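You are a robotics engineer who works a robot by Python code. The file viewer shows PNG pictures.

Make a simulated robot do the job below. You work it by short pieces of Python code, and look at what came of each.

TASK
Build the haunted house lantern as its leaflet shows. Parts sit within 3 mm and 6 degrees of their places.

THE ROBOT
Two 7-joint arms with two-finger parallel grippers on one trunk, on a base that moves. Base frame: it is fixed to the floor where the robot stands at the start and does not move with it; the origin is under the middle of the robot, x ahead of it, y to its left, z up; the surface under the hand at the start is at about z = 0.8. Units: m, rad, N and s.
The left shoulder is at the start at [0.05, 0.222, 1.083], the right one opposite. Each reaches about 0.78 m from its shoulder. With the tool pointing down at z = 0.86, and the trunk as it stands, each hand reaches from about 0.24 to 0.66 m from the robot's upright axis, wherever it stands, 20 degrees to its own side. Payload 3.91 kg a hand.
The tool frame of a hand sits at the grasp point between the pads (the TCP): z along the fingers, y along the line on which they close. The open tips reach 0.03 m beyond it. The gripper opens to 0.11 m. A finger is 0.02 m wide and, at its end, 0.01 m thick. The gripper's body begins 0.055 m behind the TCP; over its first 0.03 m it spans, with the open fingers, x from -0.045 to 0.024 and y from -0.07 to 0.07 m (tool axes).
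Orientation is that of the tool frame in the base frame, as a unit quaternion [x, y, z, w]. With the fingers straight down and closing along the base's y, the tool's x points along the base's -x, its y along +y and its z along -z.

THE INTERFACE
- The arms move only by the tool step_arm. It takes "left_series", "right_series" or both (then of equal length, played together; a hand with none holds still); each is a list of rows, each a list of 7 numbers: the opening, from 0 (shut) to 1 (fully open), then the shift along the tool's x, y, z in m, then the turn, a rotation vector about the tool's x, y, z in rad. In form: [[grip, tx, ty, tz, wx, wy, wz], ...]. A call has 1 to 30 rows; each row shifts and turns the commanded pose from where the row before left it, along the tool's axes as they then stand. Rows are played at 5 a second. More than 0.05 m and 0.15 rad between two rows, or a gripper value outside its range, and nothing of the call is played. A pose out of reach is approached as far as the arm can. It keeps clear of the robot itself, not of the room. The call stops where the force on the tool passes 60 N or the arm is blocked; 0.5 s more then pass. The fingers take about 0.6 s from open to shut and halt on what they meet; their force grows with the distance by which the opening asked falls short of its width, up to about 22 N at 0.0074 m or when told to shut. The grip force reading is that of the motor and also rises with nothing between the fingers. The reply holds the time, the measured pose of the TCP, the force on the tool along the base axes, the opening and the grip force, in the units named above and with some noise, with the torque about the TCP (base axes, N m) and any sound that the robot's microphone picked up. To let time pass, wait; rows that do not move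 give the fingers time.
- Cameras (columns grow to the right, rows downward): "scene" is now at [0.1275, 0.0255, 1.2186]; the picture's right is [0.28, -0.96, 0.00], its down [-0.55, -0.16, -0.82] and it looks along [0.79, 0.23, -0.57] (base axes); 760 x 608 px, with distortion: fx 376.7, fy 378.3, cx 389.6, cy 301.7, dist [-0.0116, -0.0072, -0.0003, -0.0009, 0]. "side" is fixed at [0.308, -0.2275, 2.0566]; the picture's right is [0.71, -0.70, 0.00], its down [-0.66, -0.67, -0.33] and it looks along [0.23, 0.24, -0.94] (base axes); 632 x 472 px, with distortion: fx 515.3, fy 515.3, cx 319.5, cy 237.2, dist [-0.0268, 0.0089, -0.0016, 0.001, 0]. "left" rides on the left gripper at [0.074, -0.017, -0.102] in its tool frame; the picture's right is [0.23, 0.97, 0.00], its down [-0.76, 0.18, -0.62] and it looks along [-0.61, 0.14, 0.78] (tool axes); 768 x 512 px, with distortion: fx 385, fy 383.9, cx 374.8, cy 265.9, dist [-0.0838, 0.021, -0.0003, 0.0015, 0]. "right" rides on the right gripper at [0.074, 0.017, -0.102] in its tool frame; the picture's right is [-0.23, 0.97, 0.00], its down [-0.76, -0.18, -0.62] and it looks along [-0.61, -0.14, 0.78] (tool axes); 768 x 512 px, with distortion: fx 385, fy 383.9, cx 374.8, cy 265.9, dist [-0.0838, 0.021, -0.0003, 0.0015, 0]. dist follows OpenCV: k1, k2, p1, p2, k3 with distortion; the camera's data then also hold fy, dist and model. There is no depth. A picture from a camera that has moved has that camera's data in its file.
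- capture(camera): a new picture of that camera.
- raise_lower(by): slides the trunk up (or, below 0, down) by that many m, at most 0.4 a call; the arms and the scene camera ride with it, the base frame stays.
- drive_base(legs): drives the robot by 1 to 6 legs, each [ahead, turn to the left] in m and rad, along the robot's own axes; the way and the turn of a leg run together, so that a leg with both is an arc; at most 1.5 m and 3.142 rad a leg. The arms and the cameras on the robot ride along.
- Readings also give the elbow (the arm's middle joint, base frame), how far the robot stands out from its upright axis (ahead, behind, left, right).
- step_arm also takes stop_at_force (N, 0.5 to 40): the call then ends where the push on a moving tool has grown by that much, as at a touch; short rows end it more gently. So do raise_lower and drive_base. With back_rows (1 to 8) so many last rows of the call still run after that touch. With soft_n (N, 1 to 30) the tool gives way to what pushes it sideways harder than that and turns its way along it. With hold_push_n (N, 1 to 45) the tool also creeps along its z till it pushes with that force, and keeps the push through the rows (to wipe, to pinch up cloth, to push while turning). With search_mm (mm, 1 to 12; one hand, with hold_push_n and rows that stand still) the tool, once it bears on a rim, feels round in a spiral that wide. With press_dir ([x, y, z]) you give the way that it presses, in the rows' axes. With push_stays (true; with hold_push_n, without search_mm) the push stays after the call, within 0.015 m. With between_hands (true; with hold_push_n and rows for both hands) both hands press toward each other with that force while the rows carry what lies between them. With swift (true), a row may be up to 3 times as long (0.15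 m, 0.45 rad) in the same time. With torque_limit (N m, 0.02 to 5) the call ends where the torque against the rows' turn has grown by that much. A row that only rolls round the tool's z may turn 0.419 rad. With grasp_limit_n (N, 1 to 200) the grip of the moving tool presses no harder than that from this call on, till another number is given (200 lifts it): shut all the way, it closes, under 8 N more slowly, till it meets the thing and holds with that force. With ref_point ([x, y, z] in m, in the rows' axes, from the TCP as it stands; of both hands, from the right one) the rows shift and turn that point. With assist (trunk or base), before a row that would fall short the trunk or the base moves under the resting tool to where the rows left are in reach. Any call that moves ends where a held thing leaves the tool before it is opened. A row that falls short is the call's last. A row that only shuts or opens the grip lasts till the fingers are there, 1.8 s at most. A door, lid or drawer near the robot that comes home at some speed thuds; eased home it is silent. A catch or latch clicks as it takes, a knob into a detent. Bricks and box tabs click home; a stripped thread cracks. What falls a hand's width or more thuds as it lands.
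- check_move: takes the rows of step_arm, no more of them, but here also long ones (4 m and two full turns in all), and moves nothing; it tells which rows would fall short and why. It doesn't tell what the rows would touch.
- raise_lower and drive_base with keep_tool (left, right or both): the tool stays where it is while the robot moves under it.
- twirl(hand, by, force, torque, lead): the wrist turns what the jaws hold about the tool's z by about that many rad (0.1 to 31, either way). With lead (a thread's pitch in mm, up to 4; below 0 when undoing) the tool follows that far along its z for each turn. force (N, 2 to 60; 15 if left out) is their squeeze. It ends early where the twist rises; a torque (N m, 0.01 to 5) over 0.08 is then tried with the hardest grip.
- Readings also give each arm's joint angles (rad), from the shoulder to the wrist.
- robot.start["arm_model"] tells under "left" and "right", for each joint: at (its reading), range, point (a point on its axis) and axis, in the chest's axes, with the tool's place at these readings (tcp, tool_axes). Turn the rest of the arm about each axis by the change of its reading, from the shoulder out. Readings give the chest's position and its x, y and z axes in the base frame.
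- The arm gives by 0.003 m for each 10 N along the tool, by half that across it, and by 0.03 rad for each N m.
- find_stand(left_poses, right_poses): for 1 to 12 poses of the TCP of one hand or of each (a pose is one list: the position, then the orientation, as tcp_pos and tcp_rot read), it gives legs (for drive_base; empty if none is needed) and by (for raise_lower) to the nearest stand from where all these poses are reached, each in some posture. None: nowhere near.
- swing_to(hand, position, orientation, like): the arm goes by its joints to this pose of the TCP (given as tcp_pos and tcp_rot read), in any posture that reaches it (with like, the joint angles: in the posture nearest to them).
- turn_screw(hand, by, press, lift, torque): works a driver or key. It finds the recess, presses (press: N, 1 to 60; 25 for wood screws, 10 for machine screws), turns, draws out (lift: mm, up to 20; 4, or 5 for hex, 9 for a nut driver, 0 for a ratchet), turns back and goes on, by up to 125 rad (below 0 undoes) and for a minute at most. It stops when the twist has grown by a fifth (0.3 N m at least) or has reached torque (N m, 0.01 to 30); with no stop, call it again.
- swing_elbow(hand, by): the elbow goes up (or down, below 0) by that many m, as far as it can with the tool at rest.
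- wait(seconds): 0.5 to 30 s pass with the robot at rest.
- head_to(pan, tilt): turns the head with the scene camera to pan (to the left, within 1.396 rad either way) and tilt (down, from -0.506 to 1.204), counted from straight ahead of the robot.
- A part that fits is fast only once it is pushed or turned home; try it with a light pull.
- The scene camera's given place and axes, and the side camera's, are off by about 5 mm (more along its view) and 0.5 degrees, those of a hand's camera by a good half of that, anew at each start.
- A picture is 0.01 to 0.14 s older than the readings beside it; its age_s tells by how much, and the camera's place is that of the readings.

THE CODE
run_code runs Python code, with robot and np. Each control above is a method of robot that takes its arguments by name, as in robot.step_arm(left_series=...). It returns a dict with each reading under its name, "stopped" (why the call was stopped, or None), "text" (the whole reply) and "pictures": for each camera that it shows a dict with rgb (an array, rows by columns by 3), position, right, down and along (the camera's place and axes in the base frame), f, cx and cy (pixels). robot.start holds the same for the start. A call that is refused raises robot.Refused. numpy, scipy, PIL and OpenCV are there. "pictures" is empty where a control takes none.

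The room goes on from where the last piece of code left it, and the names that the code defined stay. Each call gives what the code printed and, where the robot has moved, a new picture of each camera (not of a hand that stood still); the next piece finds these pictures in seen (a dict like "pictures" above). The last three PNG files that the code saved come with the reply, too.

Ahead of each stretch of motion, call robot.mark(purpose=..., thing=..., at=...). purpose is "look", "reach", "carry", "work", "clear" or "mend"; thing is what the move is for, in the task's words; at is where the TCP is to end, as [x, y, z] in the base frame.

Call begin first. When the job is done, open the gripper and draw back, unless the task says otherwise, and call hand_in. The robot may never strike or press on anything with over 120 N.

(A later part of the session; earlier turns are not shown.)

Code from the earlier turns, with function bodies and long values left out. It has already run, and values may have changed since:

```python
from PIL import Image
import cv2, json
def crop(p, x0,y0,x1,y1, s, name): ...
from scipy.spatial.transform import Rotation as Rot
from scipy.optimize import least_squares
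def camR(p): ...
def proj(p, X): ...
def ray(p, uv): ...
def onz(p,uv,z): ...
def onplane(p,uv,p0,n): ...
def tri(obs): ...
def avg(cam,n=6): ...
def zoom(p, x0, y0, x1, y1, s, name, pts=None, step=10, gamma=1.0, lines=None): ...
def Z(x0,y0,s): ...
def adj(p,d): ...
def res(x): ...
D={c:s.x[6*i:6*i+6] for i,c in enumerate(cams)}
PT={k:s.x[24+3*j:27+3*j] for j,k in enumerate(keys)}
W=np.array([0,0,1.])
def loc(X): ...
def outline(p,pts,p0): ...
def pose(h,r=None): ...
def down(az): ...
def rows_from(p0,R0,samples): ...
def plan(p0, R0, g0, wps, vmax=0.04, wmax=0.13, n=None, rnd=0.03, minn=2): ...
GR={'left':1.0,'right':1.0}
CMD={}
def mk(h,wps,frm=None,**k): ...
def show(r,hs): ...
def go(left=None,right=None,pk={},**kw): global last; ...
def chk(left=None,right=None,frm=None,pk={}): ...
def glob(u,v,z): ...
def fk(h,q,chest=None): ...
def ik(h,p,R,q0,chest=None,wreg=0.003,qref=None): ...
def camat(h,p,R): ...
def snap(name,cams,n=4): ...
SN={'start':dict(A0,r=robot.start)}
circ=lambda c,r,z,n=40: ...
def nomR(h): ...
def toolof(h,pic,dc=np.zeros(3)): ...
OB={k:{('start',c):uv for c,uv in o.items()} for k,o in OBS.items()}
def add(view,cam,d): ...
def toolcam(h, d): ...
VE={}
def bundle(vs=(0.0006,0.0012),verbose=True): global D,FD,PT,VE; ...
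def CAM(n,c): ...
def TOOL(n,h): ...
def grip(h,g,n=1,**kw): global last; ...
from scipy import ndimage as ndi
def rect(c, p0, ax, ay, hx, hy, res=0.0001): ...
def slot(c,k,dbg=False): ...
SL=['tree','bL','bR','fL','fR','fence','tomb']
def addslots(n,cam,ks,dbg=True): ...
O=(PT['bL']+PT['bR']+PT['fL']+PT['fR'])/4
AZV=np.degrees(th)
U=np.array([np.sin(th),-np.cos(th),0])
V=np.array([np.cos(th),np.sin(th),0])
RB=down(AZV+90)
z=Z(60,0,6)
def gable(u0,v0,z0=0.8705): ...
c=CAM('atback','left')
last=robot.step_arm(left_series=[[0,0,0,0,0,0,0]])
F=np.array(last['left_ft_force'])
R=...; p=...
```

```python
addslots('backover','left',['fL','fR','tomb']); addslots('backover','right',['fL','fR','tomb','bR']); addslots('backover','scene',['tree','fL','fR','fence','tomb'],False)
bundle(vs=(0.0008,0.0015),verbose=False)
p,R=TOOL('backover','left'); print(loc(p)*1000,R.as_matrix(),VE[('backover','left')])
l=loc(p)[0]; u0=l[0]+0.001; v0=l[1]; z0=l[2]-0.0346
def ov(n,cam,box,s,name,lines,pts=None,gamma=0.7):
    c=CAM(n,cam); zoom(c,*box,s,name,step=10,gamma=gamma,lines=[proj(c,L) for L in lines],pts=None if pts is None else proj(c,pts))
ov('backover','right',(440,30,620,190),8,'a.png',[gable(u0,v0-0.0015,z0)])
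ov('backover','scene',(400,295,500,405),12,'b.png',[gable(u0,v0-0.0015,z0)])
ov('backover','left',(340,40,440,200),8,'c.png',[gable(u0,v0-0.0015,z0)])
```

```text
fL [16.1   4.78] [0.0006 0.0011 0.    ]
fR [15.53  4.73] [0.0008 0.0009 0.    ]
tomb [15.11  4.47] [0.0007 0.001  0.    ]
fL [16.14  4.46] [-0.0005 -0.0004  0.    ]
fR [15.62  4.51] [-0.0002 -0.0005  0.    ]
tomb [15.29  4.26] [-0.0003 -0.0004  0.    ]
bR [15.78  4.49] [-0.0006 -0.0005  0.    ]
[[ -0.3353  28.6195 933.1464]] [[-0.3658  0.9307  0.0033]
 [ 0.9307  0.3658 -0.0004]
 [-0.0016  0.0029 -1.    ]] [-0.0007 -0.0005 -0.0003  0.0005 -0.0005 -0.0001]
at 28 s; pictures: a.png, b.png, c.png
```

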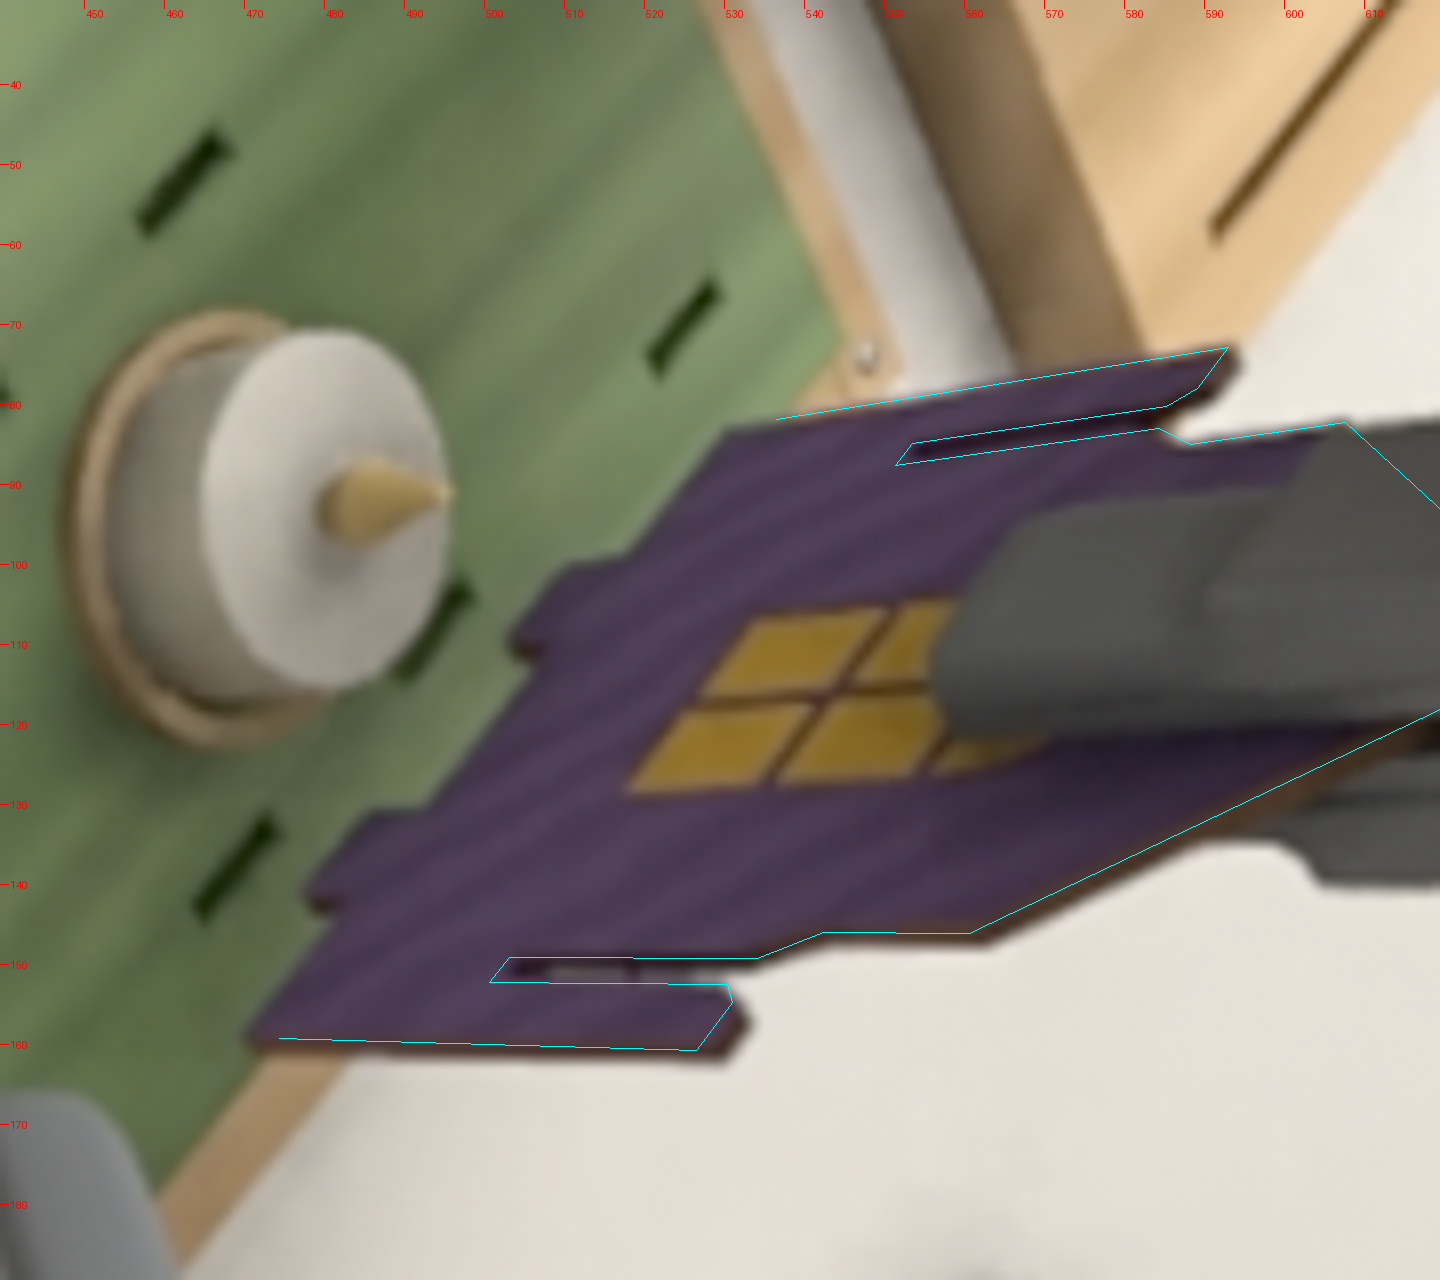

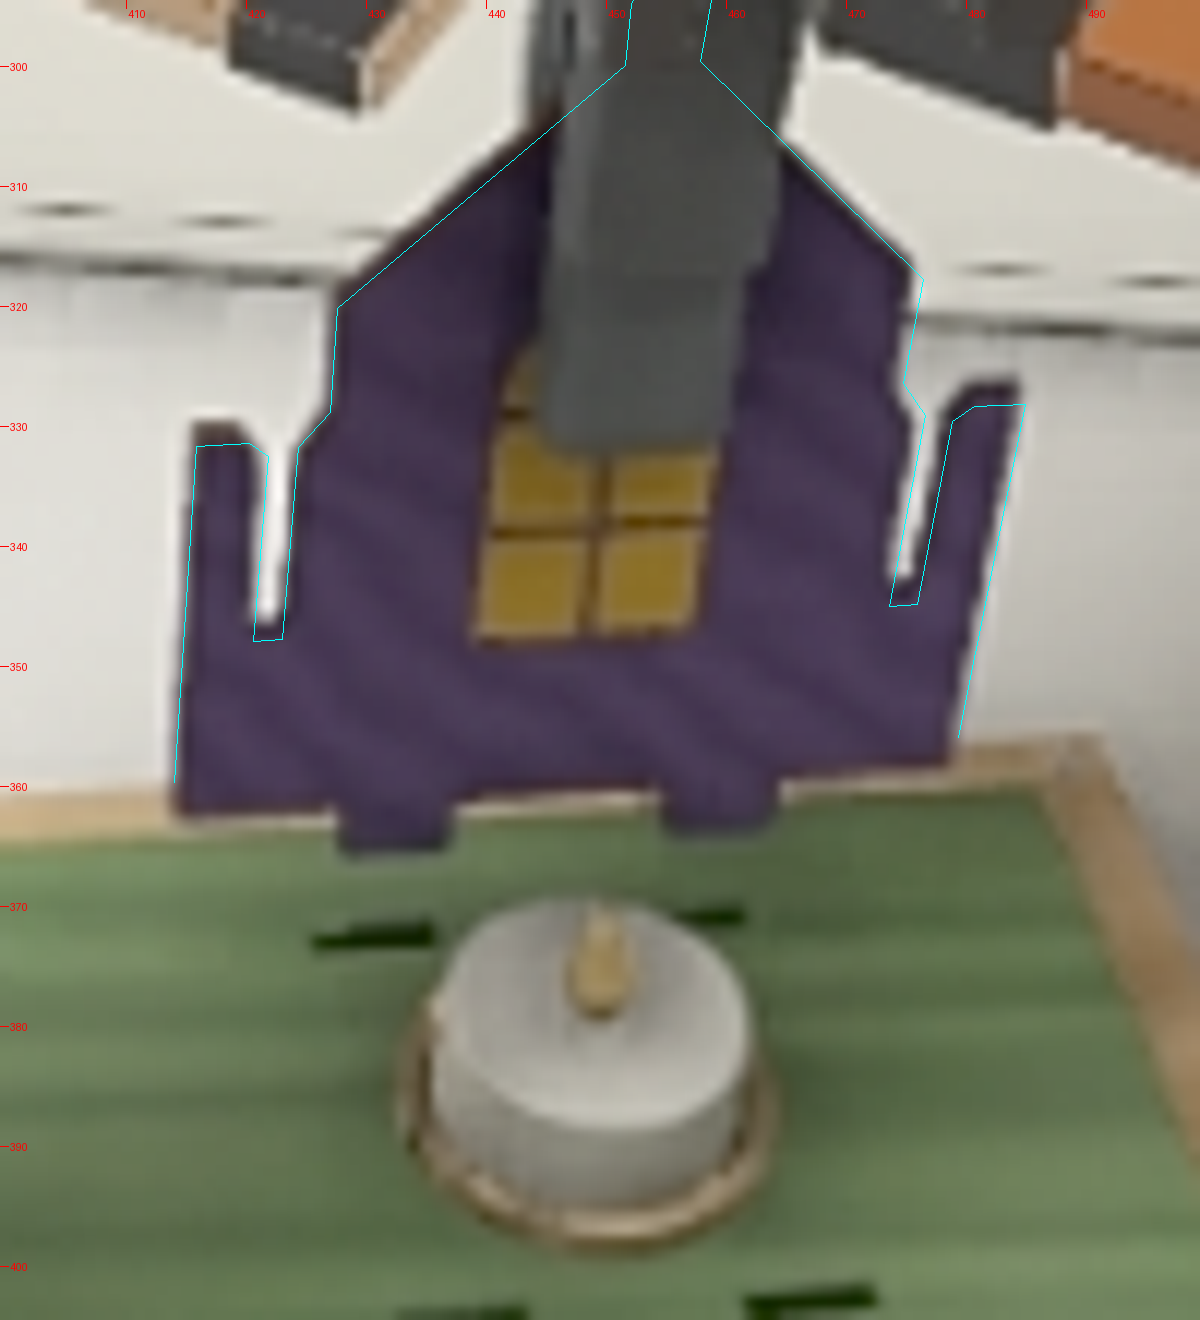

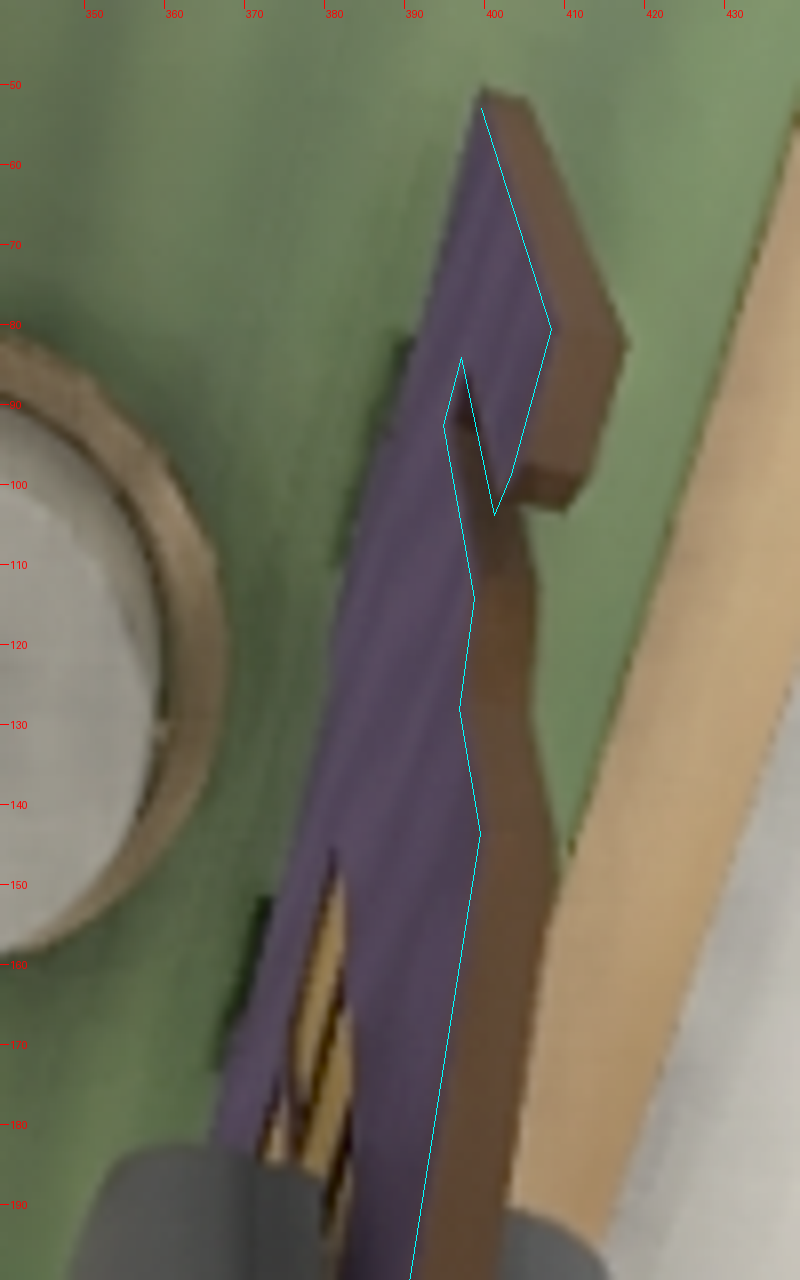

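```python
z=Z(440,30,8); c=CAM('backover','right')
print(loc(onplane(c,[z(*a) for a in [(727,429),(630,553),(562,568),(507,642),(535,672),(425,808),(364,814),(303,893),(337,912),(244,1036)]],glob(0,v0-0.0015,0),V))*1000-np.array([0,0,z0*1000]))
z=Z(400,295,12); c=CAM('backover','scene')
print(loc(onplane(c,[z(*a) for a in [(171,822),(336,808),(337,850),(452,845),(455,805),(660,790),(662,832),(775,825),(780,780),(950,765)]],glob(0,v0-0.0015,0),V))*1000-np.array([0,0,z0*1000]))
def boxpts(x0,x1,y0,y1,z0,z1): return np.array([[x,y,z] for x in (x0,x1) for y in (y0,y1) for z in (z0,z1)])
def handmask(c,tool,w,h='left',own=False):
    p,R=tool; m=np.zeros(c['rgb'].shape[:2],np.uint8)
    B=[boxpts(-0.0115,0.0115,s*w/2,s*(w/2+0.0125),0.005,0.031) for s in (1,-1)]+[boxpts(-0.0125,0.0125,s*w/2,s*(w/2+0.018),-0.056,0.01) for s in (1,-1)]
    if own: cv2.fillPoly(m,[np.array([(0,280),(100,280),(670,365),(768,400),(768,512),(0,512)] if h=='left' else [(0,380),(100,350),(680,265),(768,265),(768,512),(0,512)])],1)
    else: B.append(boxpts(-0.047,0.026,-0.072,0.072,-0.13,-0.054))
    for b in B: cv2.fillConvexPoly(m,cv2.convexHull(np.round(proj(c,p+R.apply(b))).astype(np.int32)),1)
    return cv2.dilate(m,np.ones((5,5),np.uint8))
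def partpose(x,yaw=0):
    R=Rot.from_matrix(np.c_[U,V,W])*Rot.from_rotvec(x[3:6])*Rot.from_euler('z',yaw,degrees=True)
    return glob(*x[:3]),R
def silh(c,poly,t,p,R,step=0.0015):
    # sample points on the silhouette of an extruded outline (poly: mm, x and z), in the part's frame
    P=np.array(poly)/1000.; n=len(P); area=np.sum(P[:,0]*np.roll(P[:,1],-1)-np.roll(P[:,0],-1)*P[:,1]); sg=np.sign(area)
    cl=R.inv().apply(c['position']-p); fs=np.sign(cl[1]); pts=[];tan=[];outn=[]
    for i in range(n):
        a,b=P[i],P[(i+1)%n]; L=np.linalg.norm(b-a)
        if L<0.003: continue
        d=(b-a)/L; no=sg*np.array([d[1],-d[0]])
        for s in np.linspace(0.0012,L-0.0012,max(1,int((L-0.0024)/step)+1)):
            q=a+d*s; vis=(cl[[0,2]]-q)@no>0
            pts.append([q[0],(-fs if vis else fs)*t/2,q[1]]); tan.append([d[0],0,d[1]]); outn.append([no[0],0,no[1]])
    return np.array(pts),np.array(tan),np.array(outn)
def fillpart(c,poly,t,p,R,ss=4):
    P=np.array(poly)/1000.; H,Wd=c['rgb'].shape[:2]; m=np.zeros((H*ss,Wd*ss),np.uint8)
    F=[(proj(c,p+R.apply(np.c_[P[:,0],np.full(len(P),y),P[:,1]]))+0.5)*ss-0.5 for y in (-t/2,t/2)]
    for f in F: cv2.fillPoly(m,[np.round(f).astype(np.int32)],1)
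    for i in range(len(P)):
        j=(i+1)%len(P); cv2.fillConvexPoly(m,np.round([F[0][i],F[0][j],F[1][j],F[1][i]]).astype(np.int32),1)
    return m
def fitpart(views,poly,x0,yaw=0,t=0.003,sig0=(0.003,0.003,0.003,0.02,0.02,0.02),rng=(3,2,1.5),name=None,boxes=None,minc=12,keep=None):
    # views: list of (camera, occlusion mask or None)
    x=np.array(x0,float); x0=x.copy()
    ims=[cv2.GaussianBlur(c['rgb'].astype(np.float32),(0,0),0.5) for c,_ in views]
    for r in rng:
        p,R=partpose(x,yaw); data=[]
        for (c,occ),im in zip(views,ims):
            pts,tan,no=silh(c,poly,t,p,R)
            if keep is not None: k=keep(pts*1000); pts,tan,no=pts[k],tan[k],no[k]
            uv=proj(c,p+R.apply(pts)); tt=proj(c,p+R.apply(pts+tan*1e-4))-uv; tt/=np.linalg.norm(tt,axis=1,keepdims=True)
            nn=np.c_[tt[:,1],-tt[:,0]]; nn*=np.sign(np.sum(nn*(proj(c,p+R.apply(pts+no*1e-4))-uv),1))[:,None]
            H,Wd=im.shape[:2]; ok=(uv[:,0]>6)&(uv[:,0]<Wd-7)&(uv[:,1]>6)&(uv[:,1]<H-7)
            m=fillpart(c,poly,t,p,R)
            for dd in (1.0,2.0,3.0):
                o=np.clip(np.round((uv+nn*dd+0.5)*4-0.5).astype(int),0,[Wd*4-1,H*4-1]); ok&=m[o[:,1],o[:,0]]==0
            if occ is not None: o=np.clip(np.round(uv).astype(int),0,[Wd-1,H-1]); ok&=occ[o[:,1],o[:,0]]==0
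            if ok.sum()==0: data.append(None); continue
            pts,uv,nn=pts[ok],uv[ok],nn[ok]
            s=np.arange(-r-0.75,r+0.76,0.125); Q=(uv[:,None,:]+s[None,:,None]*nn[:,None,:]).astype(np.float32)
            prof=np.stack([ndi.map_coordinates(im[...,k],[Q[...,1],Q[...,0]],order=3,prefilter=False) for k in range(3)],-1)
            g=np.linalg.norm(prof[:,12:]-prof[:,:-12],axis=2); i=g.argmax(1); good=(i>0)&(i<g.shape[1]-1)&(g.max(1)>minc)
            off=s[6:-6][i]; data.append((c,pts[good],(uv+nn*off[:,None])[good],nn[good],np.minimum(g.max(1)[good]/50,1)))
        def f(x):
            p,R=partpose(x,yaw)
            return np.concatenate([np.sum((proj(d[0],p+R.apply(d[1]))-d[2])*d[3],1)*d[4]/0.5 for d in data if d is not None and len(d[1])]+[(x-x0)/np.array(sig0)])
        s_=least_squares(f,x,loss='cauchy',f_scale=1.0,x_scale=[0.001]*3+[0.01]*3); x=s_.x
    p,R=partpose(x,yaw)
    for d in data:
        if d is not None and len(d[1]):
            e=np.sum((proj(d[0],p+R.apply(d[1]))-d[2])*d[3],1); print('  n',len(e),'median',np.round(np.median(e),2),'mad',np.round(np.median(np.abs(e)),2))
    print('fit mm',np.round(x[:3]*1000,2),'deg',np.round(np.degrees(x[3:]),2))
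    if name:
        tiles=[]
        for (c,occ),d in zip(views,data):
            m=fillpart(c,poly,t,p,R); cs,_=cv2.findContours(m,cv2.RETR_LIST,cv2.CHAIN_APPROX_SIMPLE)
            if not cs: continue
            L=[(np.r_[q[:,0],q[:1,0]]+0.5)/4-0.5 for q in cs]; a=np.concatenate(L); H,Wd=c['rgb'].shape[:2]
            x0_,y0_=np.maximum(a.min(0).astype(int)-22,0); x1_,y1_=np.minimum(a.max(0).astype(int)+22,[Wd,H])
            s=min(700/(y1_-y0_),750/(x1_-x0_)); zoom(c,int(x0_),int(y0_),int(x1_),int(y1_),s,'/tmp/t.png',step=20,gamma=0.7,lines=L); tiles.append(Image.open('/tmp/t.png').copy())
        im=Image.new('RGB',(sum(t_.width for t_ in tiles),700)); xx=0
        for t_ in tiles: im.paste(t_,(xx,0)); xx+=t_.width
        im.save(name)
    return x
```

```text
[[-47.0513  27.1195 -58.3643]
 [-26.2985  27.1195 -57.9006]
 [-25.145   27.1195 -66.5785]
 [-12.8159  27.1195 -65.7733]
 [ -7.0498  27.1195 -57.7562]
 [ 14.2553  27.1195 -57.8074]
 [ 14.704   27.1195 -66.2924]
 [ 27.0218  27.1195 -65.8113]
 [ 30.0928  27.1195 -58.4153]
 [ 48.5207  27.1195 -57.3966]]
[[-47.4416  27.1195 -58.5192]
 [-27.3947  27.1195 -57.7664]
 [-26.7789  27.1195 -64.8415]
 [-12.5746  27.1195 -65.1329]
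 [-12.7774  27.1195 -58.412 ]
 [ 12.4245  27.1195 -57.8844]
 [ 13.4764  27.1195 -65.0148]
 [ 27.5812  27.1195 -64.9537]
 [ 27.2322  27.1195 -57.3724]
 [ 48.2837  27.1195 -56.5085]]
at 28 s; pictures: none, as the robot has not moved
```

```python
h=[(0,126),(4.3,116),(4.1,108),(33.0,76.8),(33,62),(36.3,57),(36.3,29),(39.7,29),(39.7,55),(42,58),(48,58),(48,0),(27,0),(27,-6.5),(26,-8),(14,-8),(13,-6.5),(13,0)]
GAB=h+[(-a,b) for a,b in h[1:][::-1]]
def views(n,cs,h='left'):
    tl=TOOL(n,h); w=SN[n]['r'][h+'_gripper_width']
    return [(CAM(n,c),handmask(CAM(n,c),tl,w,h,own=(c==h))) for c in cs]
x=fitpart(views('backover',['left','right','scene']),GAB,[0.0003,0.0287,z0-0.058,0,0,0],name='a.png')
xb=x
```

```text
n 95 median 0.11 mad 0.12
  n 153 median -0.0 mad 0.14
  n 194 median 0.25 mad 0.25
fit mm [  0.64  28.57 840.7 ] deg [ 0.09 -0.62 -0.27]
at 28 s; pictures: t.png, a.png
```

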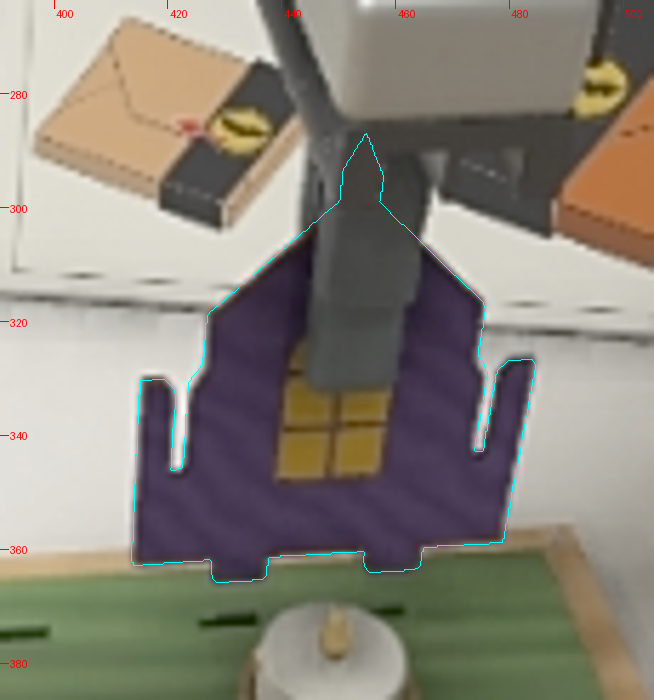

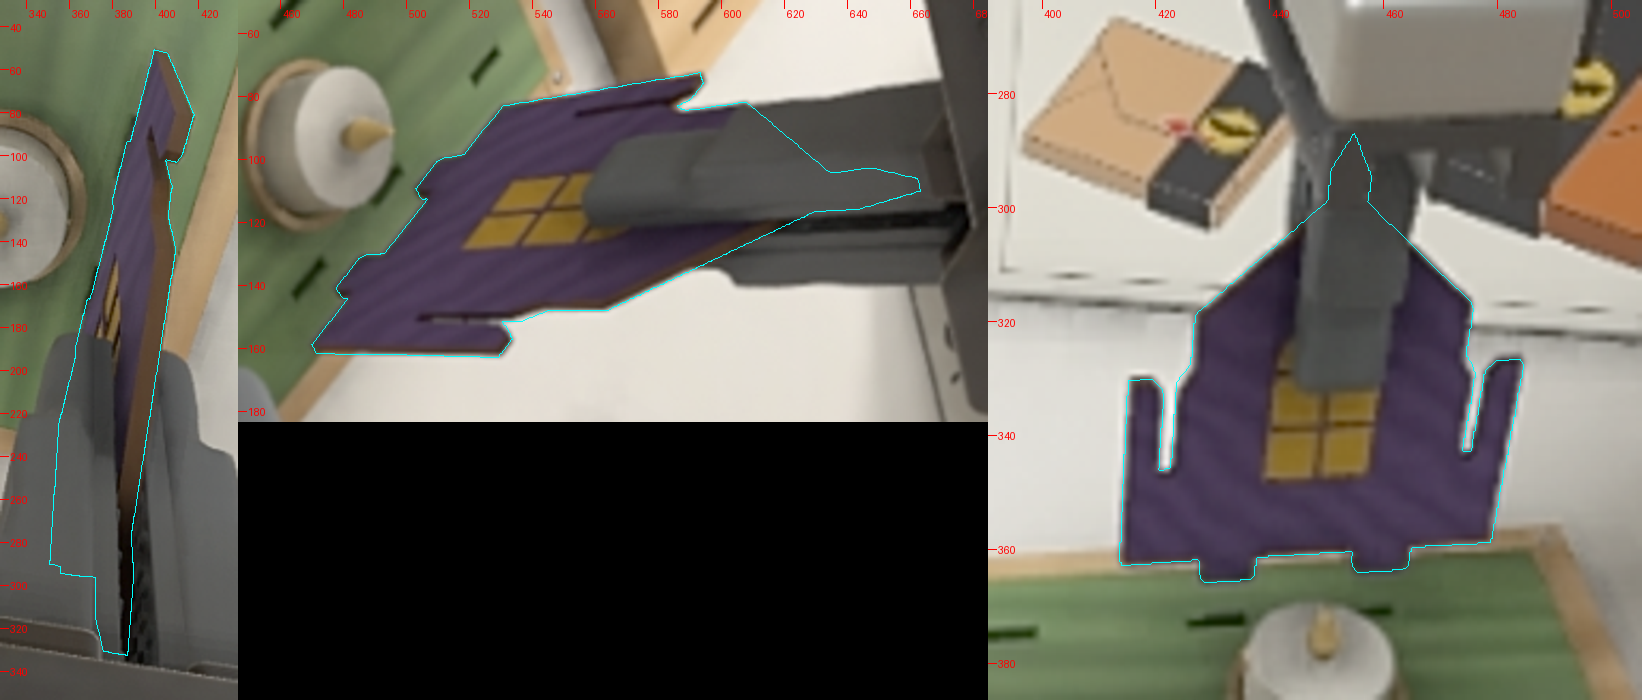

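```python
_zoom=zoom
def zoom(p,x0,y0,x1,y1,s,name,**k):
    _zoom(p,x0,y0,x1,y1,s,name.replace('/tmp/t.png','/tmp/t.bmp'),**k)
_open=Image.open
import types
def fitshow(*a,**k):
    Image.open=lambda f,*b,**c:_open(f.replace('/tmp/t.png','/tmp/t.bmp') if isinstance(f,str) else f,*b,**c)
    try: return fitpart(*a,**k)
    finally: Image.open=_open
def reframe():
    global O,U,V,AZV,RB
    O=(PT['bL']+PT['bR']+PT['fL']+PT['fR'])/4
    d=PT['sFR']-PT['sFL']+PT['sNR']-PT['sNL']; th=np.arctan2(d[0],-d[1]); AZV=np.degrees(th)
    U=np.array([np.sin(th),-np.cos(th),0]); V=np.array([np.cos(th),np.sin(th),0]); RB=down(AZV+90)
for k in SL: print(k,loc(PT[k])*1000)
def toolfor(n,h,x,target,yaw=0):
    p,R=TOOL(n,h); a,A=partpose(x,yaw); b,B=partpose(np.r_[target,0,0,0],yaw)
    M=B*A.inv(); return b+M.apply(p-a),M*R
tb=loc((PT['bL']+PT['bR'])/2)[0]; print(tb)
pt,Rt=toolfor('backover','left',xb,tb); print(loc(pt))
CMD['left']=TOOL('backover','left')
go(left=[(pt+W*0.018,Rt,0),(pt+W*0.0105,Rt,0)],pk=dict(vmax=0.005,rnd=0.002))
def locate(n,spec):
    # place these views on the known slots, leaving the map as it is
    for cam,ks in spec.items():
        VE.pop((n,cam),None)
        for it in range(2):
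            c=CAM(n,cam); uv=np.array([slot(c,k) for k in ks]); X=np.array([PT[k] for k in ks]); c0=adj(SN[n][cam],D[cam])
            s=least_squares(lambda d:np.r_[(proj(adj(c0,d),X)-uv).ravel()/0.25,d/np.array([0.0008]*3+[0.0015]*3)],np.zeros(6),x_scale=0.001,loss='soft_l1')
            VE[(n,cam)]=s.x
        print(cam,np.round(s.x*1000,1),'res',np.round(np.abs(proj(CAM(n,cam),X)-uv).max(),2))
def carried(n0,n1,h,x,yaw=0):
    p0,R0=TOOL(n0,h); p1,R1=TOOL(n1,h); a,A=partpose(x,yaw); M=R1*R0.inv(); b=p1+M.apply(a-p0); B=M*A
    return np.r_[loc(b)[0],(Rot.from_matrix(np.c_[U,V,W]).inv()*B*Rot.from_euler('z',-yaw,degrees=True)).as_rotvec()]
S=snap('backlow',['left','right','scene'],4)
locate('backlow',{'left':['fL','fR','tomb'],'right':['fL','fR','tomb','tree'],'scene':['tree','fL','fR','fence','tomb']})
x=carried('backover','backlow','left',xb); print(x*1000)
xb2=fitshow(views('backlow',['left','right','scene']),GAB,x,name='a.png')
```

```text
tree [[-74.9337  29.9327 814.8756]]
bL [[-19.9775  30.1244 814.873 ]]
bR [[ 19.5831  29.7538 814.8593]]
fL [[-20.1626 -29.9007 814.8778]]
fR [[ 19.6197 -30.0089 814.837 ]]
fence [[-58.1323 -62.8896 814.8573]]
tomb [[ 37.3894 -62.9838 814.8307]]
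[-0.0002  0.0299  0.8149]
[[-0.0002  0.0301  0.9073]]
left pos [0.5369 0.0546 0.9181] loc [  0.9  30.2 918.1] az 111.44 z [-0.0066  0.0045 -1.    ] w 0.0028 gf 22.1 F [-0.8, -0.3, -0.6]  T [-0.01, -0.01, 0.0] q [1.513, 0.213, -1.415, 1.122, 1.461, -1.682, -0.297]
t 29.1 stopped None chest [-0.0011, -0.0003, 1.0938] ["left joints allow a turn about the tool's z of: [2.618, -3.316]"]
left cam in tool [ 0.0737 -0.0153 -0.1021] [-0.6069  0.1391  0.7825] fk-reading [-0.0005 -0.0006 -0.0005]
right cam in tool [ 0.0754  0.0163 -0.1001] [-0.6066 -0.1426  0.7821] fk-reading [-0.0027 -0.0008 -0.0014]
left [-0.5 -0.1  0.3  0.2 -0.3  0.2] res 0.25
right [-0.   0.5 -0.1 -0.3  0.5 -0.1] res 0.16
scene [ 0.2 -0.   0.3  0.2  0.3  0.1] res 0.24
[  1.5338  30.1579 825.3924  -8.2096  -2.1683  -5.7587]
  n 92 median 0.11 mad 0.16
  n 139 median 0.01 mad 0.11
  n 162 median 0.17 mad 0.25
fit mm [  1.36  30.13 826.17] deg [-0.38 -0.25 -0.29]
at 29 s; pictures: scene, left, side, a.png
```

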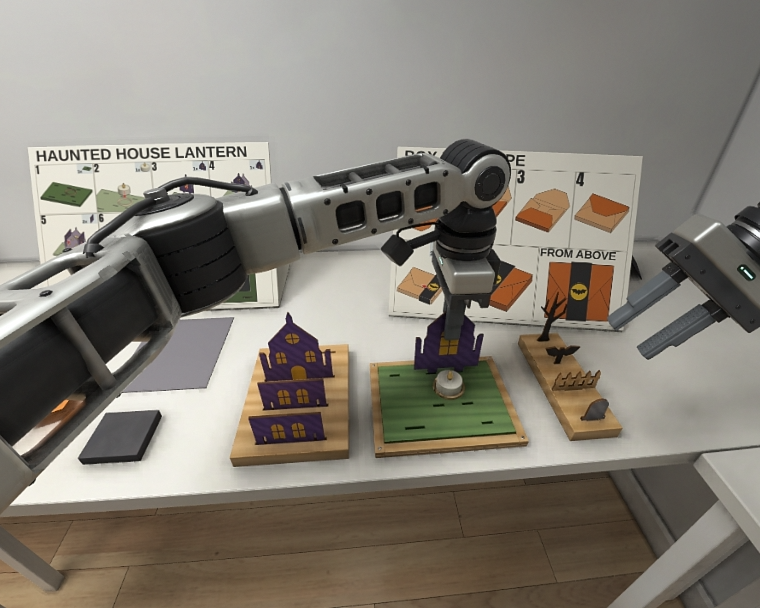

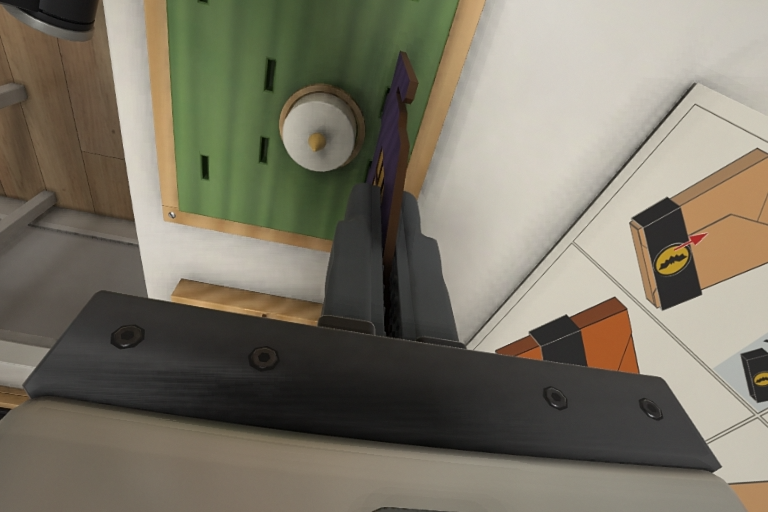

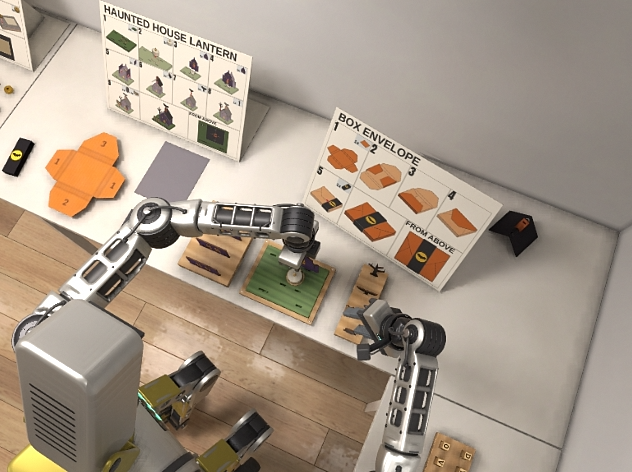

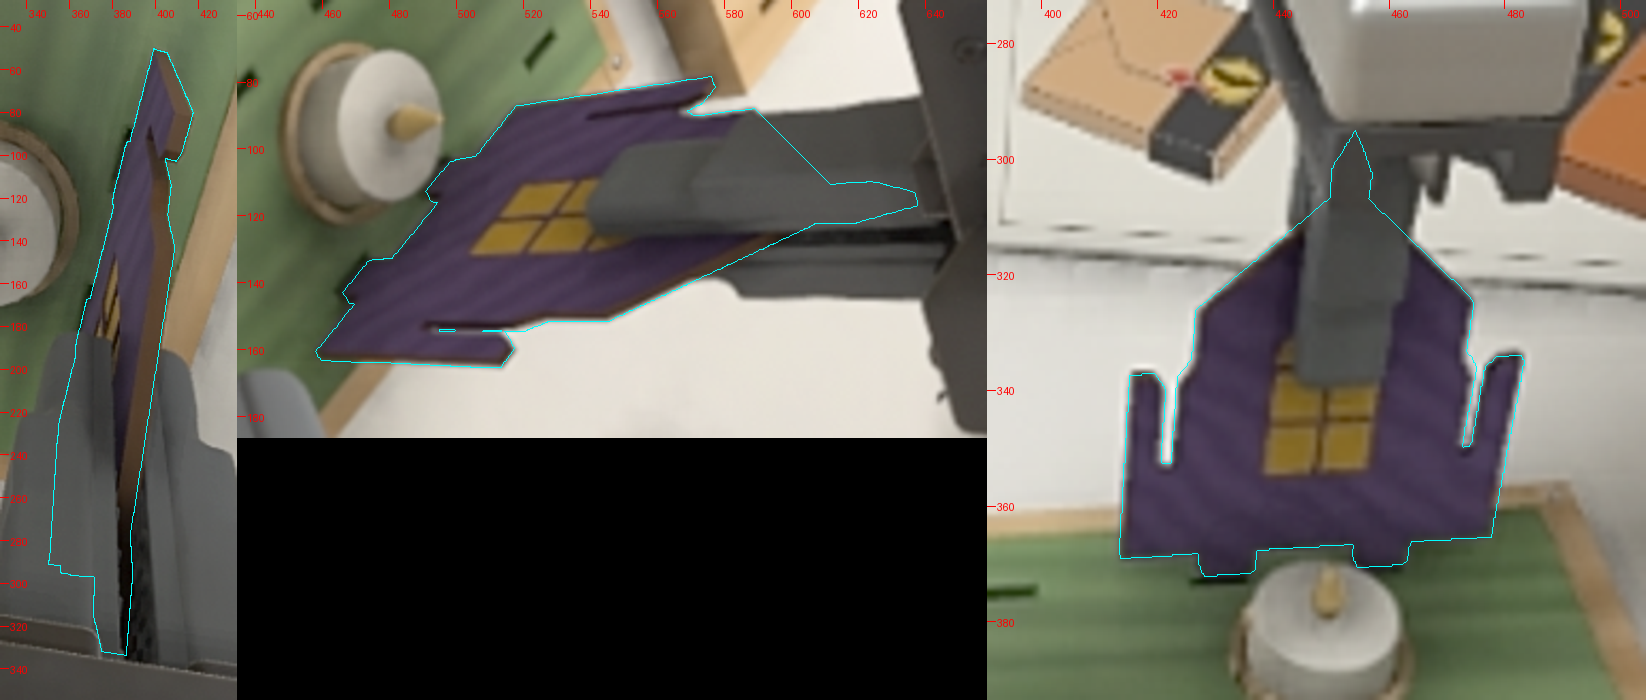

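```python
p,R=TOOL('backlow','left'); CMD['left']=(p,R)
t=p-U*0.0014-V*0.0001
go(left=[(t-W*0.0015,R,0),(t-W*0.0135,R,0)],pk=dict(vmax=0.0016,rnd=0.0),stop_at_force=7)
S=snap('backin',['left','right','scene'],4)
locate('backin',{'left':['fL','fR','tomb'],'right':['fL','fR','tomb','tree'],'scene':['tree','fL','fR','fence','tomb']})
x=carried('backlow','backin','left',xb2); print(x*1000)
xb3=fitshow(views('backin',['left','right','scene']),GAB,x,name='a.png',keep=lambda P:P[:,2]>1)
```

```text
left pos [0.5369 0.0566 0.9078] loc [ -1.   30.9 907.8] az 111.35 z [-0.0061  0.0017 -1.    ] w 0.0028 gf 22.8 F [-0.5, 0.3, 5.2]  T [-0.03, 0.01, 0.0] q [1.494, 0.222, -1.419, 1.133, 1.449, -1.667, -0.297]
t 31.5 stopped None chest [-0.0016, -0.0003, 1.0939] ["left joints allow a turn about the tool's z of: [2.618, -3.316]"]
left cam in tool [ 0.0727 -0.0166 -0.1021] [-0.6064  0.1419  0.7823] fk-reading [-0.0017 -0.0005 -0.0001]
right cam in tool [ 0.0756  0.0164 -0.1001] [-0.6073 -0.1433  0.7815] fk-reading [-0.0025 -0.0006 -0.0015]
left [-0.5 -0.9  0.   0.6 -0.9  0.7] res 0.37
right [-0.1  0.4 -0.1 -0.3  0.3 -0. ] res 0.19
scene [ 0.2 -0.   0.   0.1  0.2 -0. ] res 0.16
[ -0.1531  29.6722 815.5651  -5.6325  -6.6542  -4.8846]
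  n 66 median 0.12 mad 0.13
  n 96 median 0.12 mad 0.12
  n 124 median 0.25 mad 0.25
fit mm [ -0.12  29.76 816.36] deg [-0.3  -0.32 -0.27]
at 32 s; pictures: scene, left, side, a.png
```

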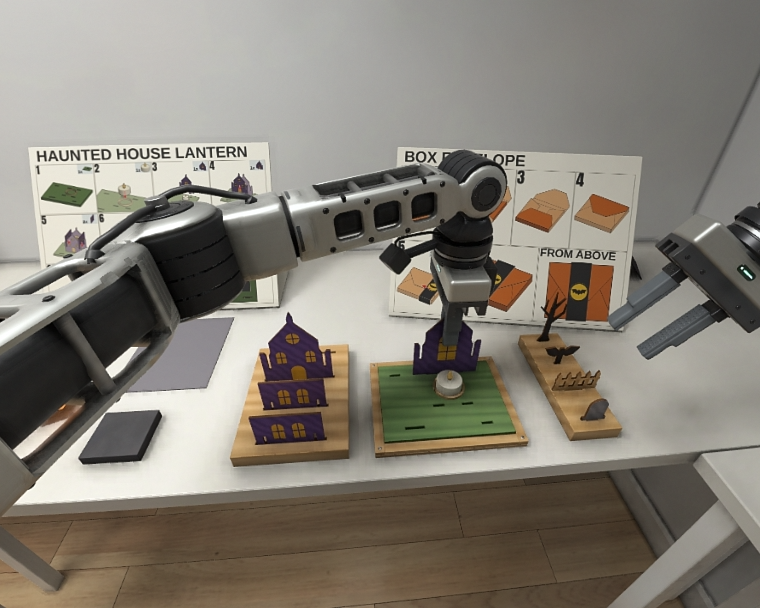

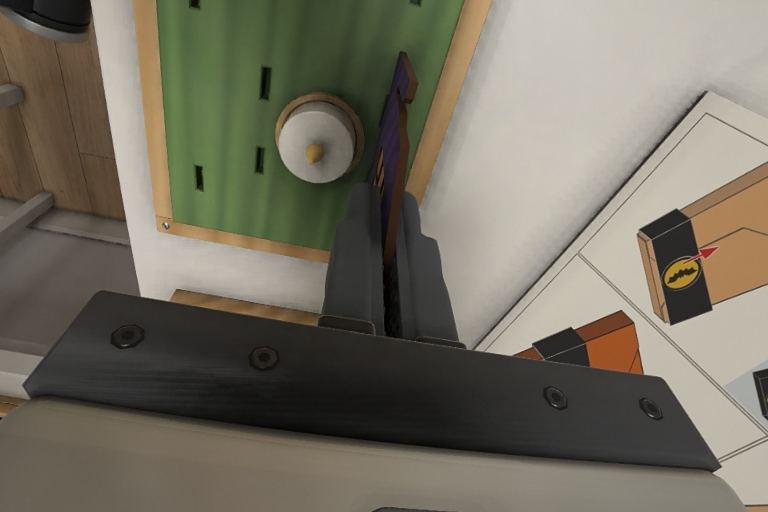

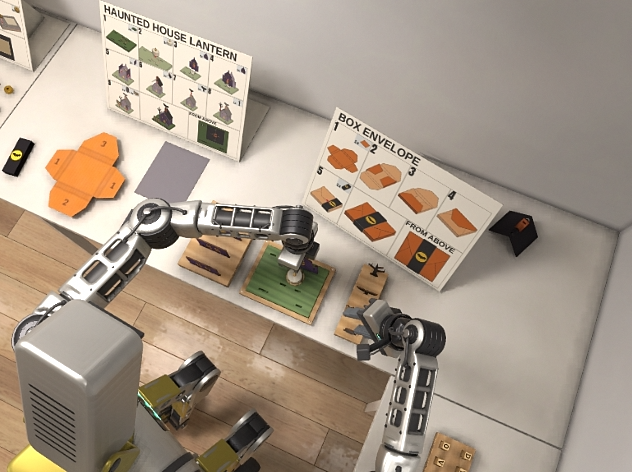

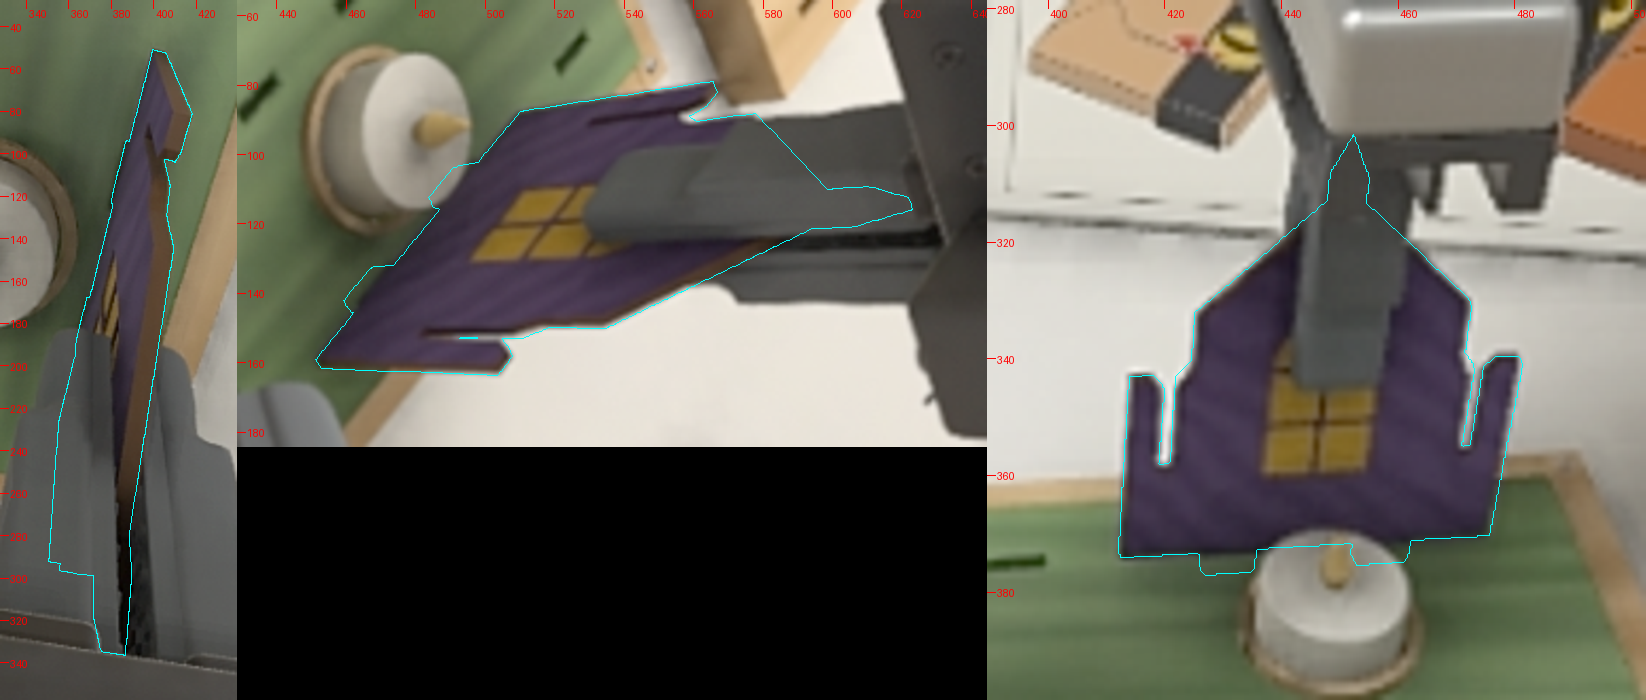

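```python
robot.mark(purpose='work',thing='back wall',at=(TOOL('backin','left')[0]-W*0.002).tolist())
last=robot.step_arm(left_series=[[0,0,0,0.001,0,0,0]]*3+[[0,0,0,0,0,0,0]]*2,stop_at_force=14); show(last,['left'])
S=snap('backin2',['left','right','scene'],4)
locate('backin2',{'left':['fL','fR','tomb'],'right':['fL','fR','tomb','tree'],'scene':['tree','fL','fR','fence','tomb']})
x=carried('backin','backin2','left',xb3); print(x*1000)
xb4=fitshow(views('backin2',['left','right','scene']),GAB,x,keep=lambda P:P[:,2]>1)
zoom(CAM('backin2','right'),440,60,560,175,10,'a.png',gamma=0.6)
```

```text
left pos [0.5368 0.0566 0.9078] loc [ -1.   30.8 907.8] az 111.35 z [-0.005   0.0034 -1.    ] w 0.0028 gf 22.0 F [-0.6, 1.0, 11.6] [-0.67, 0.86, 10.85] T [0.04, 0.09, 0.01] q [1.492, 0.22, -1.419, 1.133, 1.447, -1.667, -0.297]
t 32.7 stopped None chest [0.0002, -0.0011, 1.0941] ["left joints allow a turn about the tool's z of: [2.618, -3.316]"]
left cam in tool [ 0.0727 -0.0165 -0.102 ] [-0.6072  0.1415  0.7817] fk-reading [-0.0002 -0.0021 -0.0009]
right cam in tool [ 0.0745  0.0168 -0.0997] [-0.6061 -0.1424  0.7825] fk-reading [-0.0005 -0.0007 -0.0016]
left [-0.6 -0.9 -0.   0.6 -0.9  0.5] res 0.33
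right [-0.2 -0.4 -0.4  0.1 -0.2  0.9] res 0.21
scene [ 0.2 -0.   0.1  0.1  0.4  0.2] res 0.26
[ -0.076   29.7931 816.354   -4.1657  -5.5293  -4.6143]
  n 68 median 0.01 mad 0.13
  n 86 median 0.13 mad 0.13
  n 125 median 0.25 mad 0.27
fit mm [ -0.05  29.71 816.36] deg [-0.26 -0.36 -0.34]
at 33 s; pictures: scene, side, a.png
```

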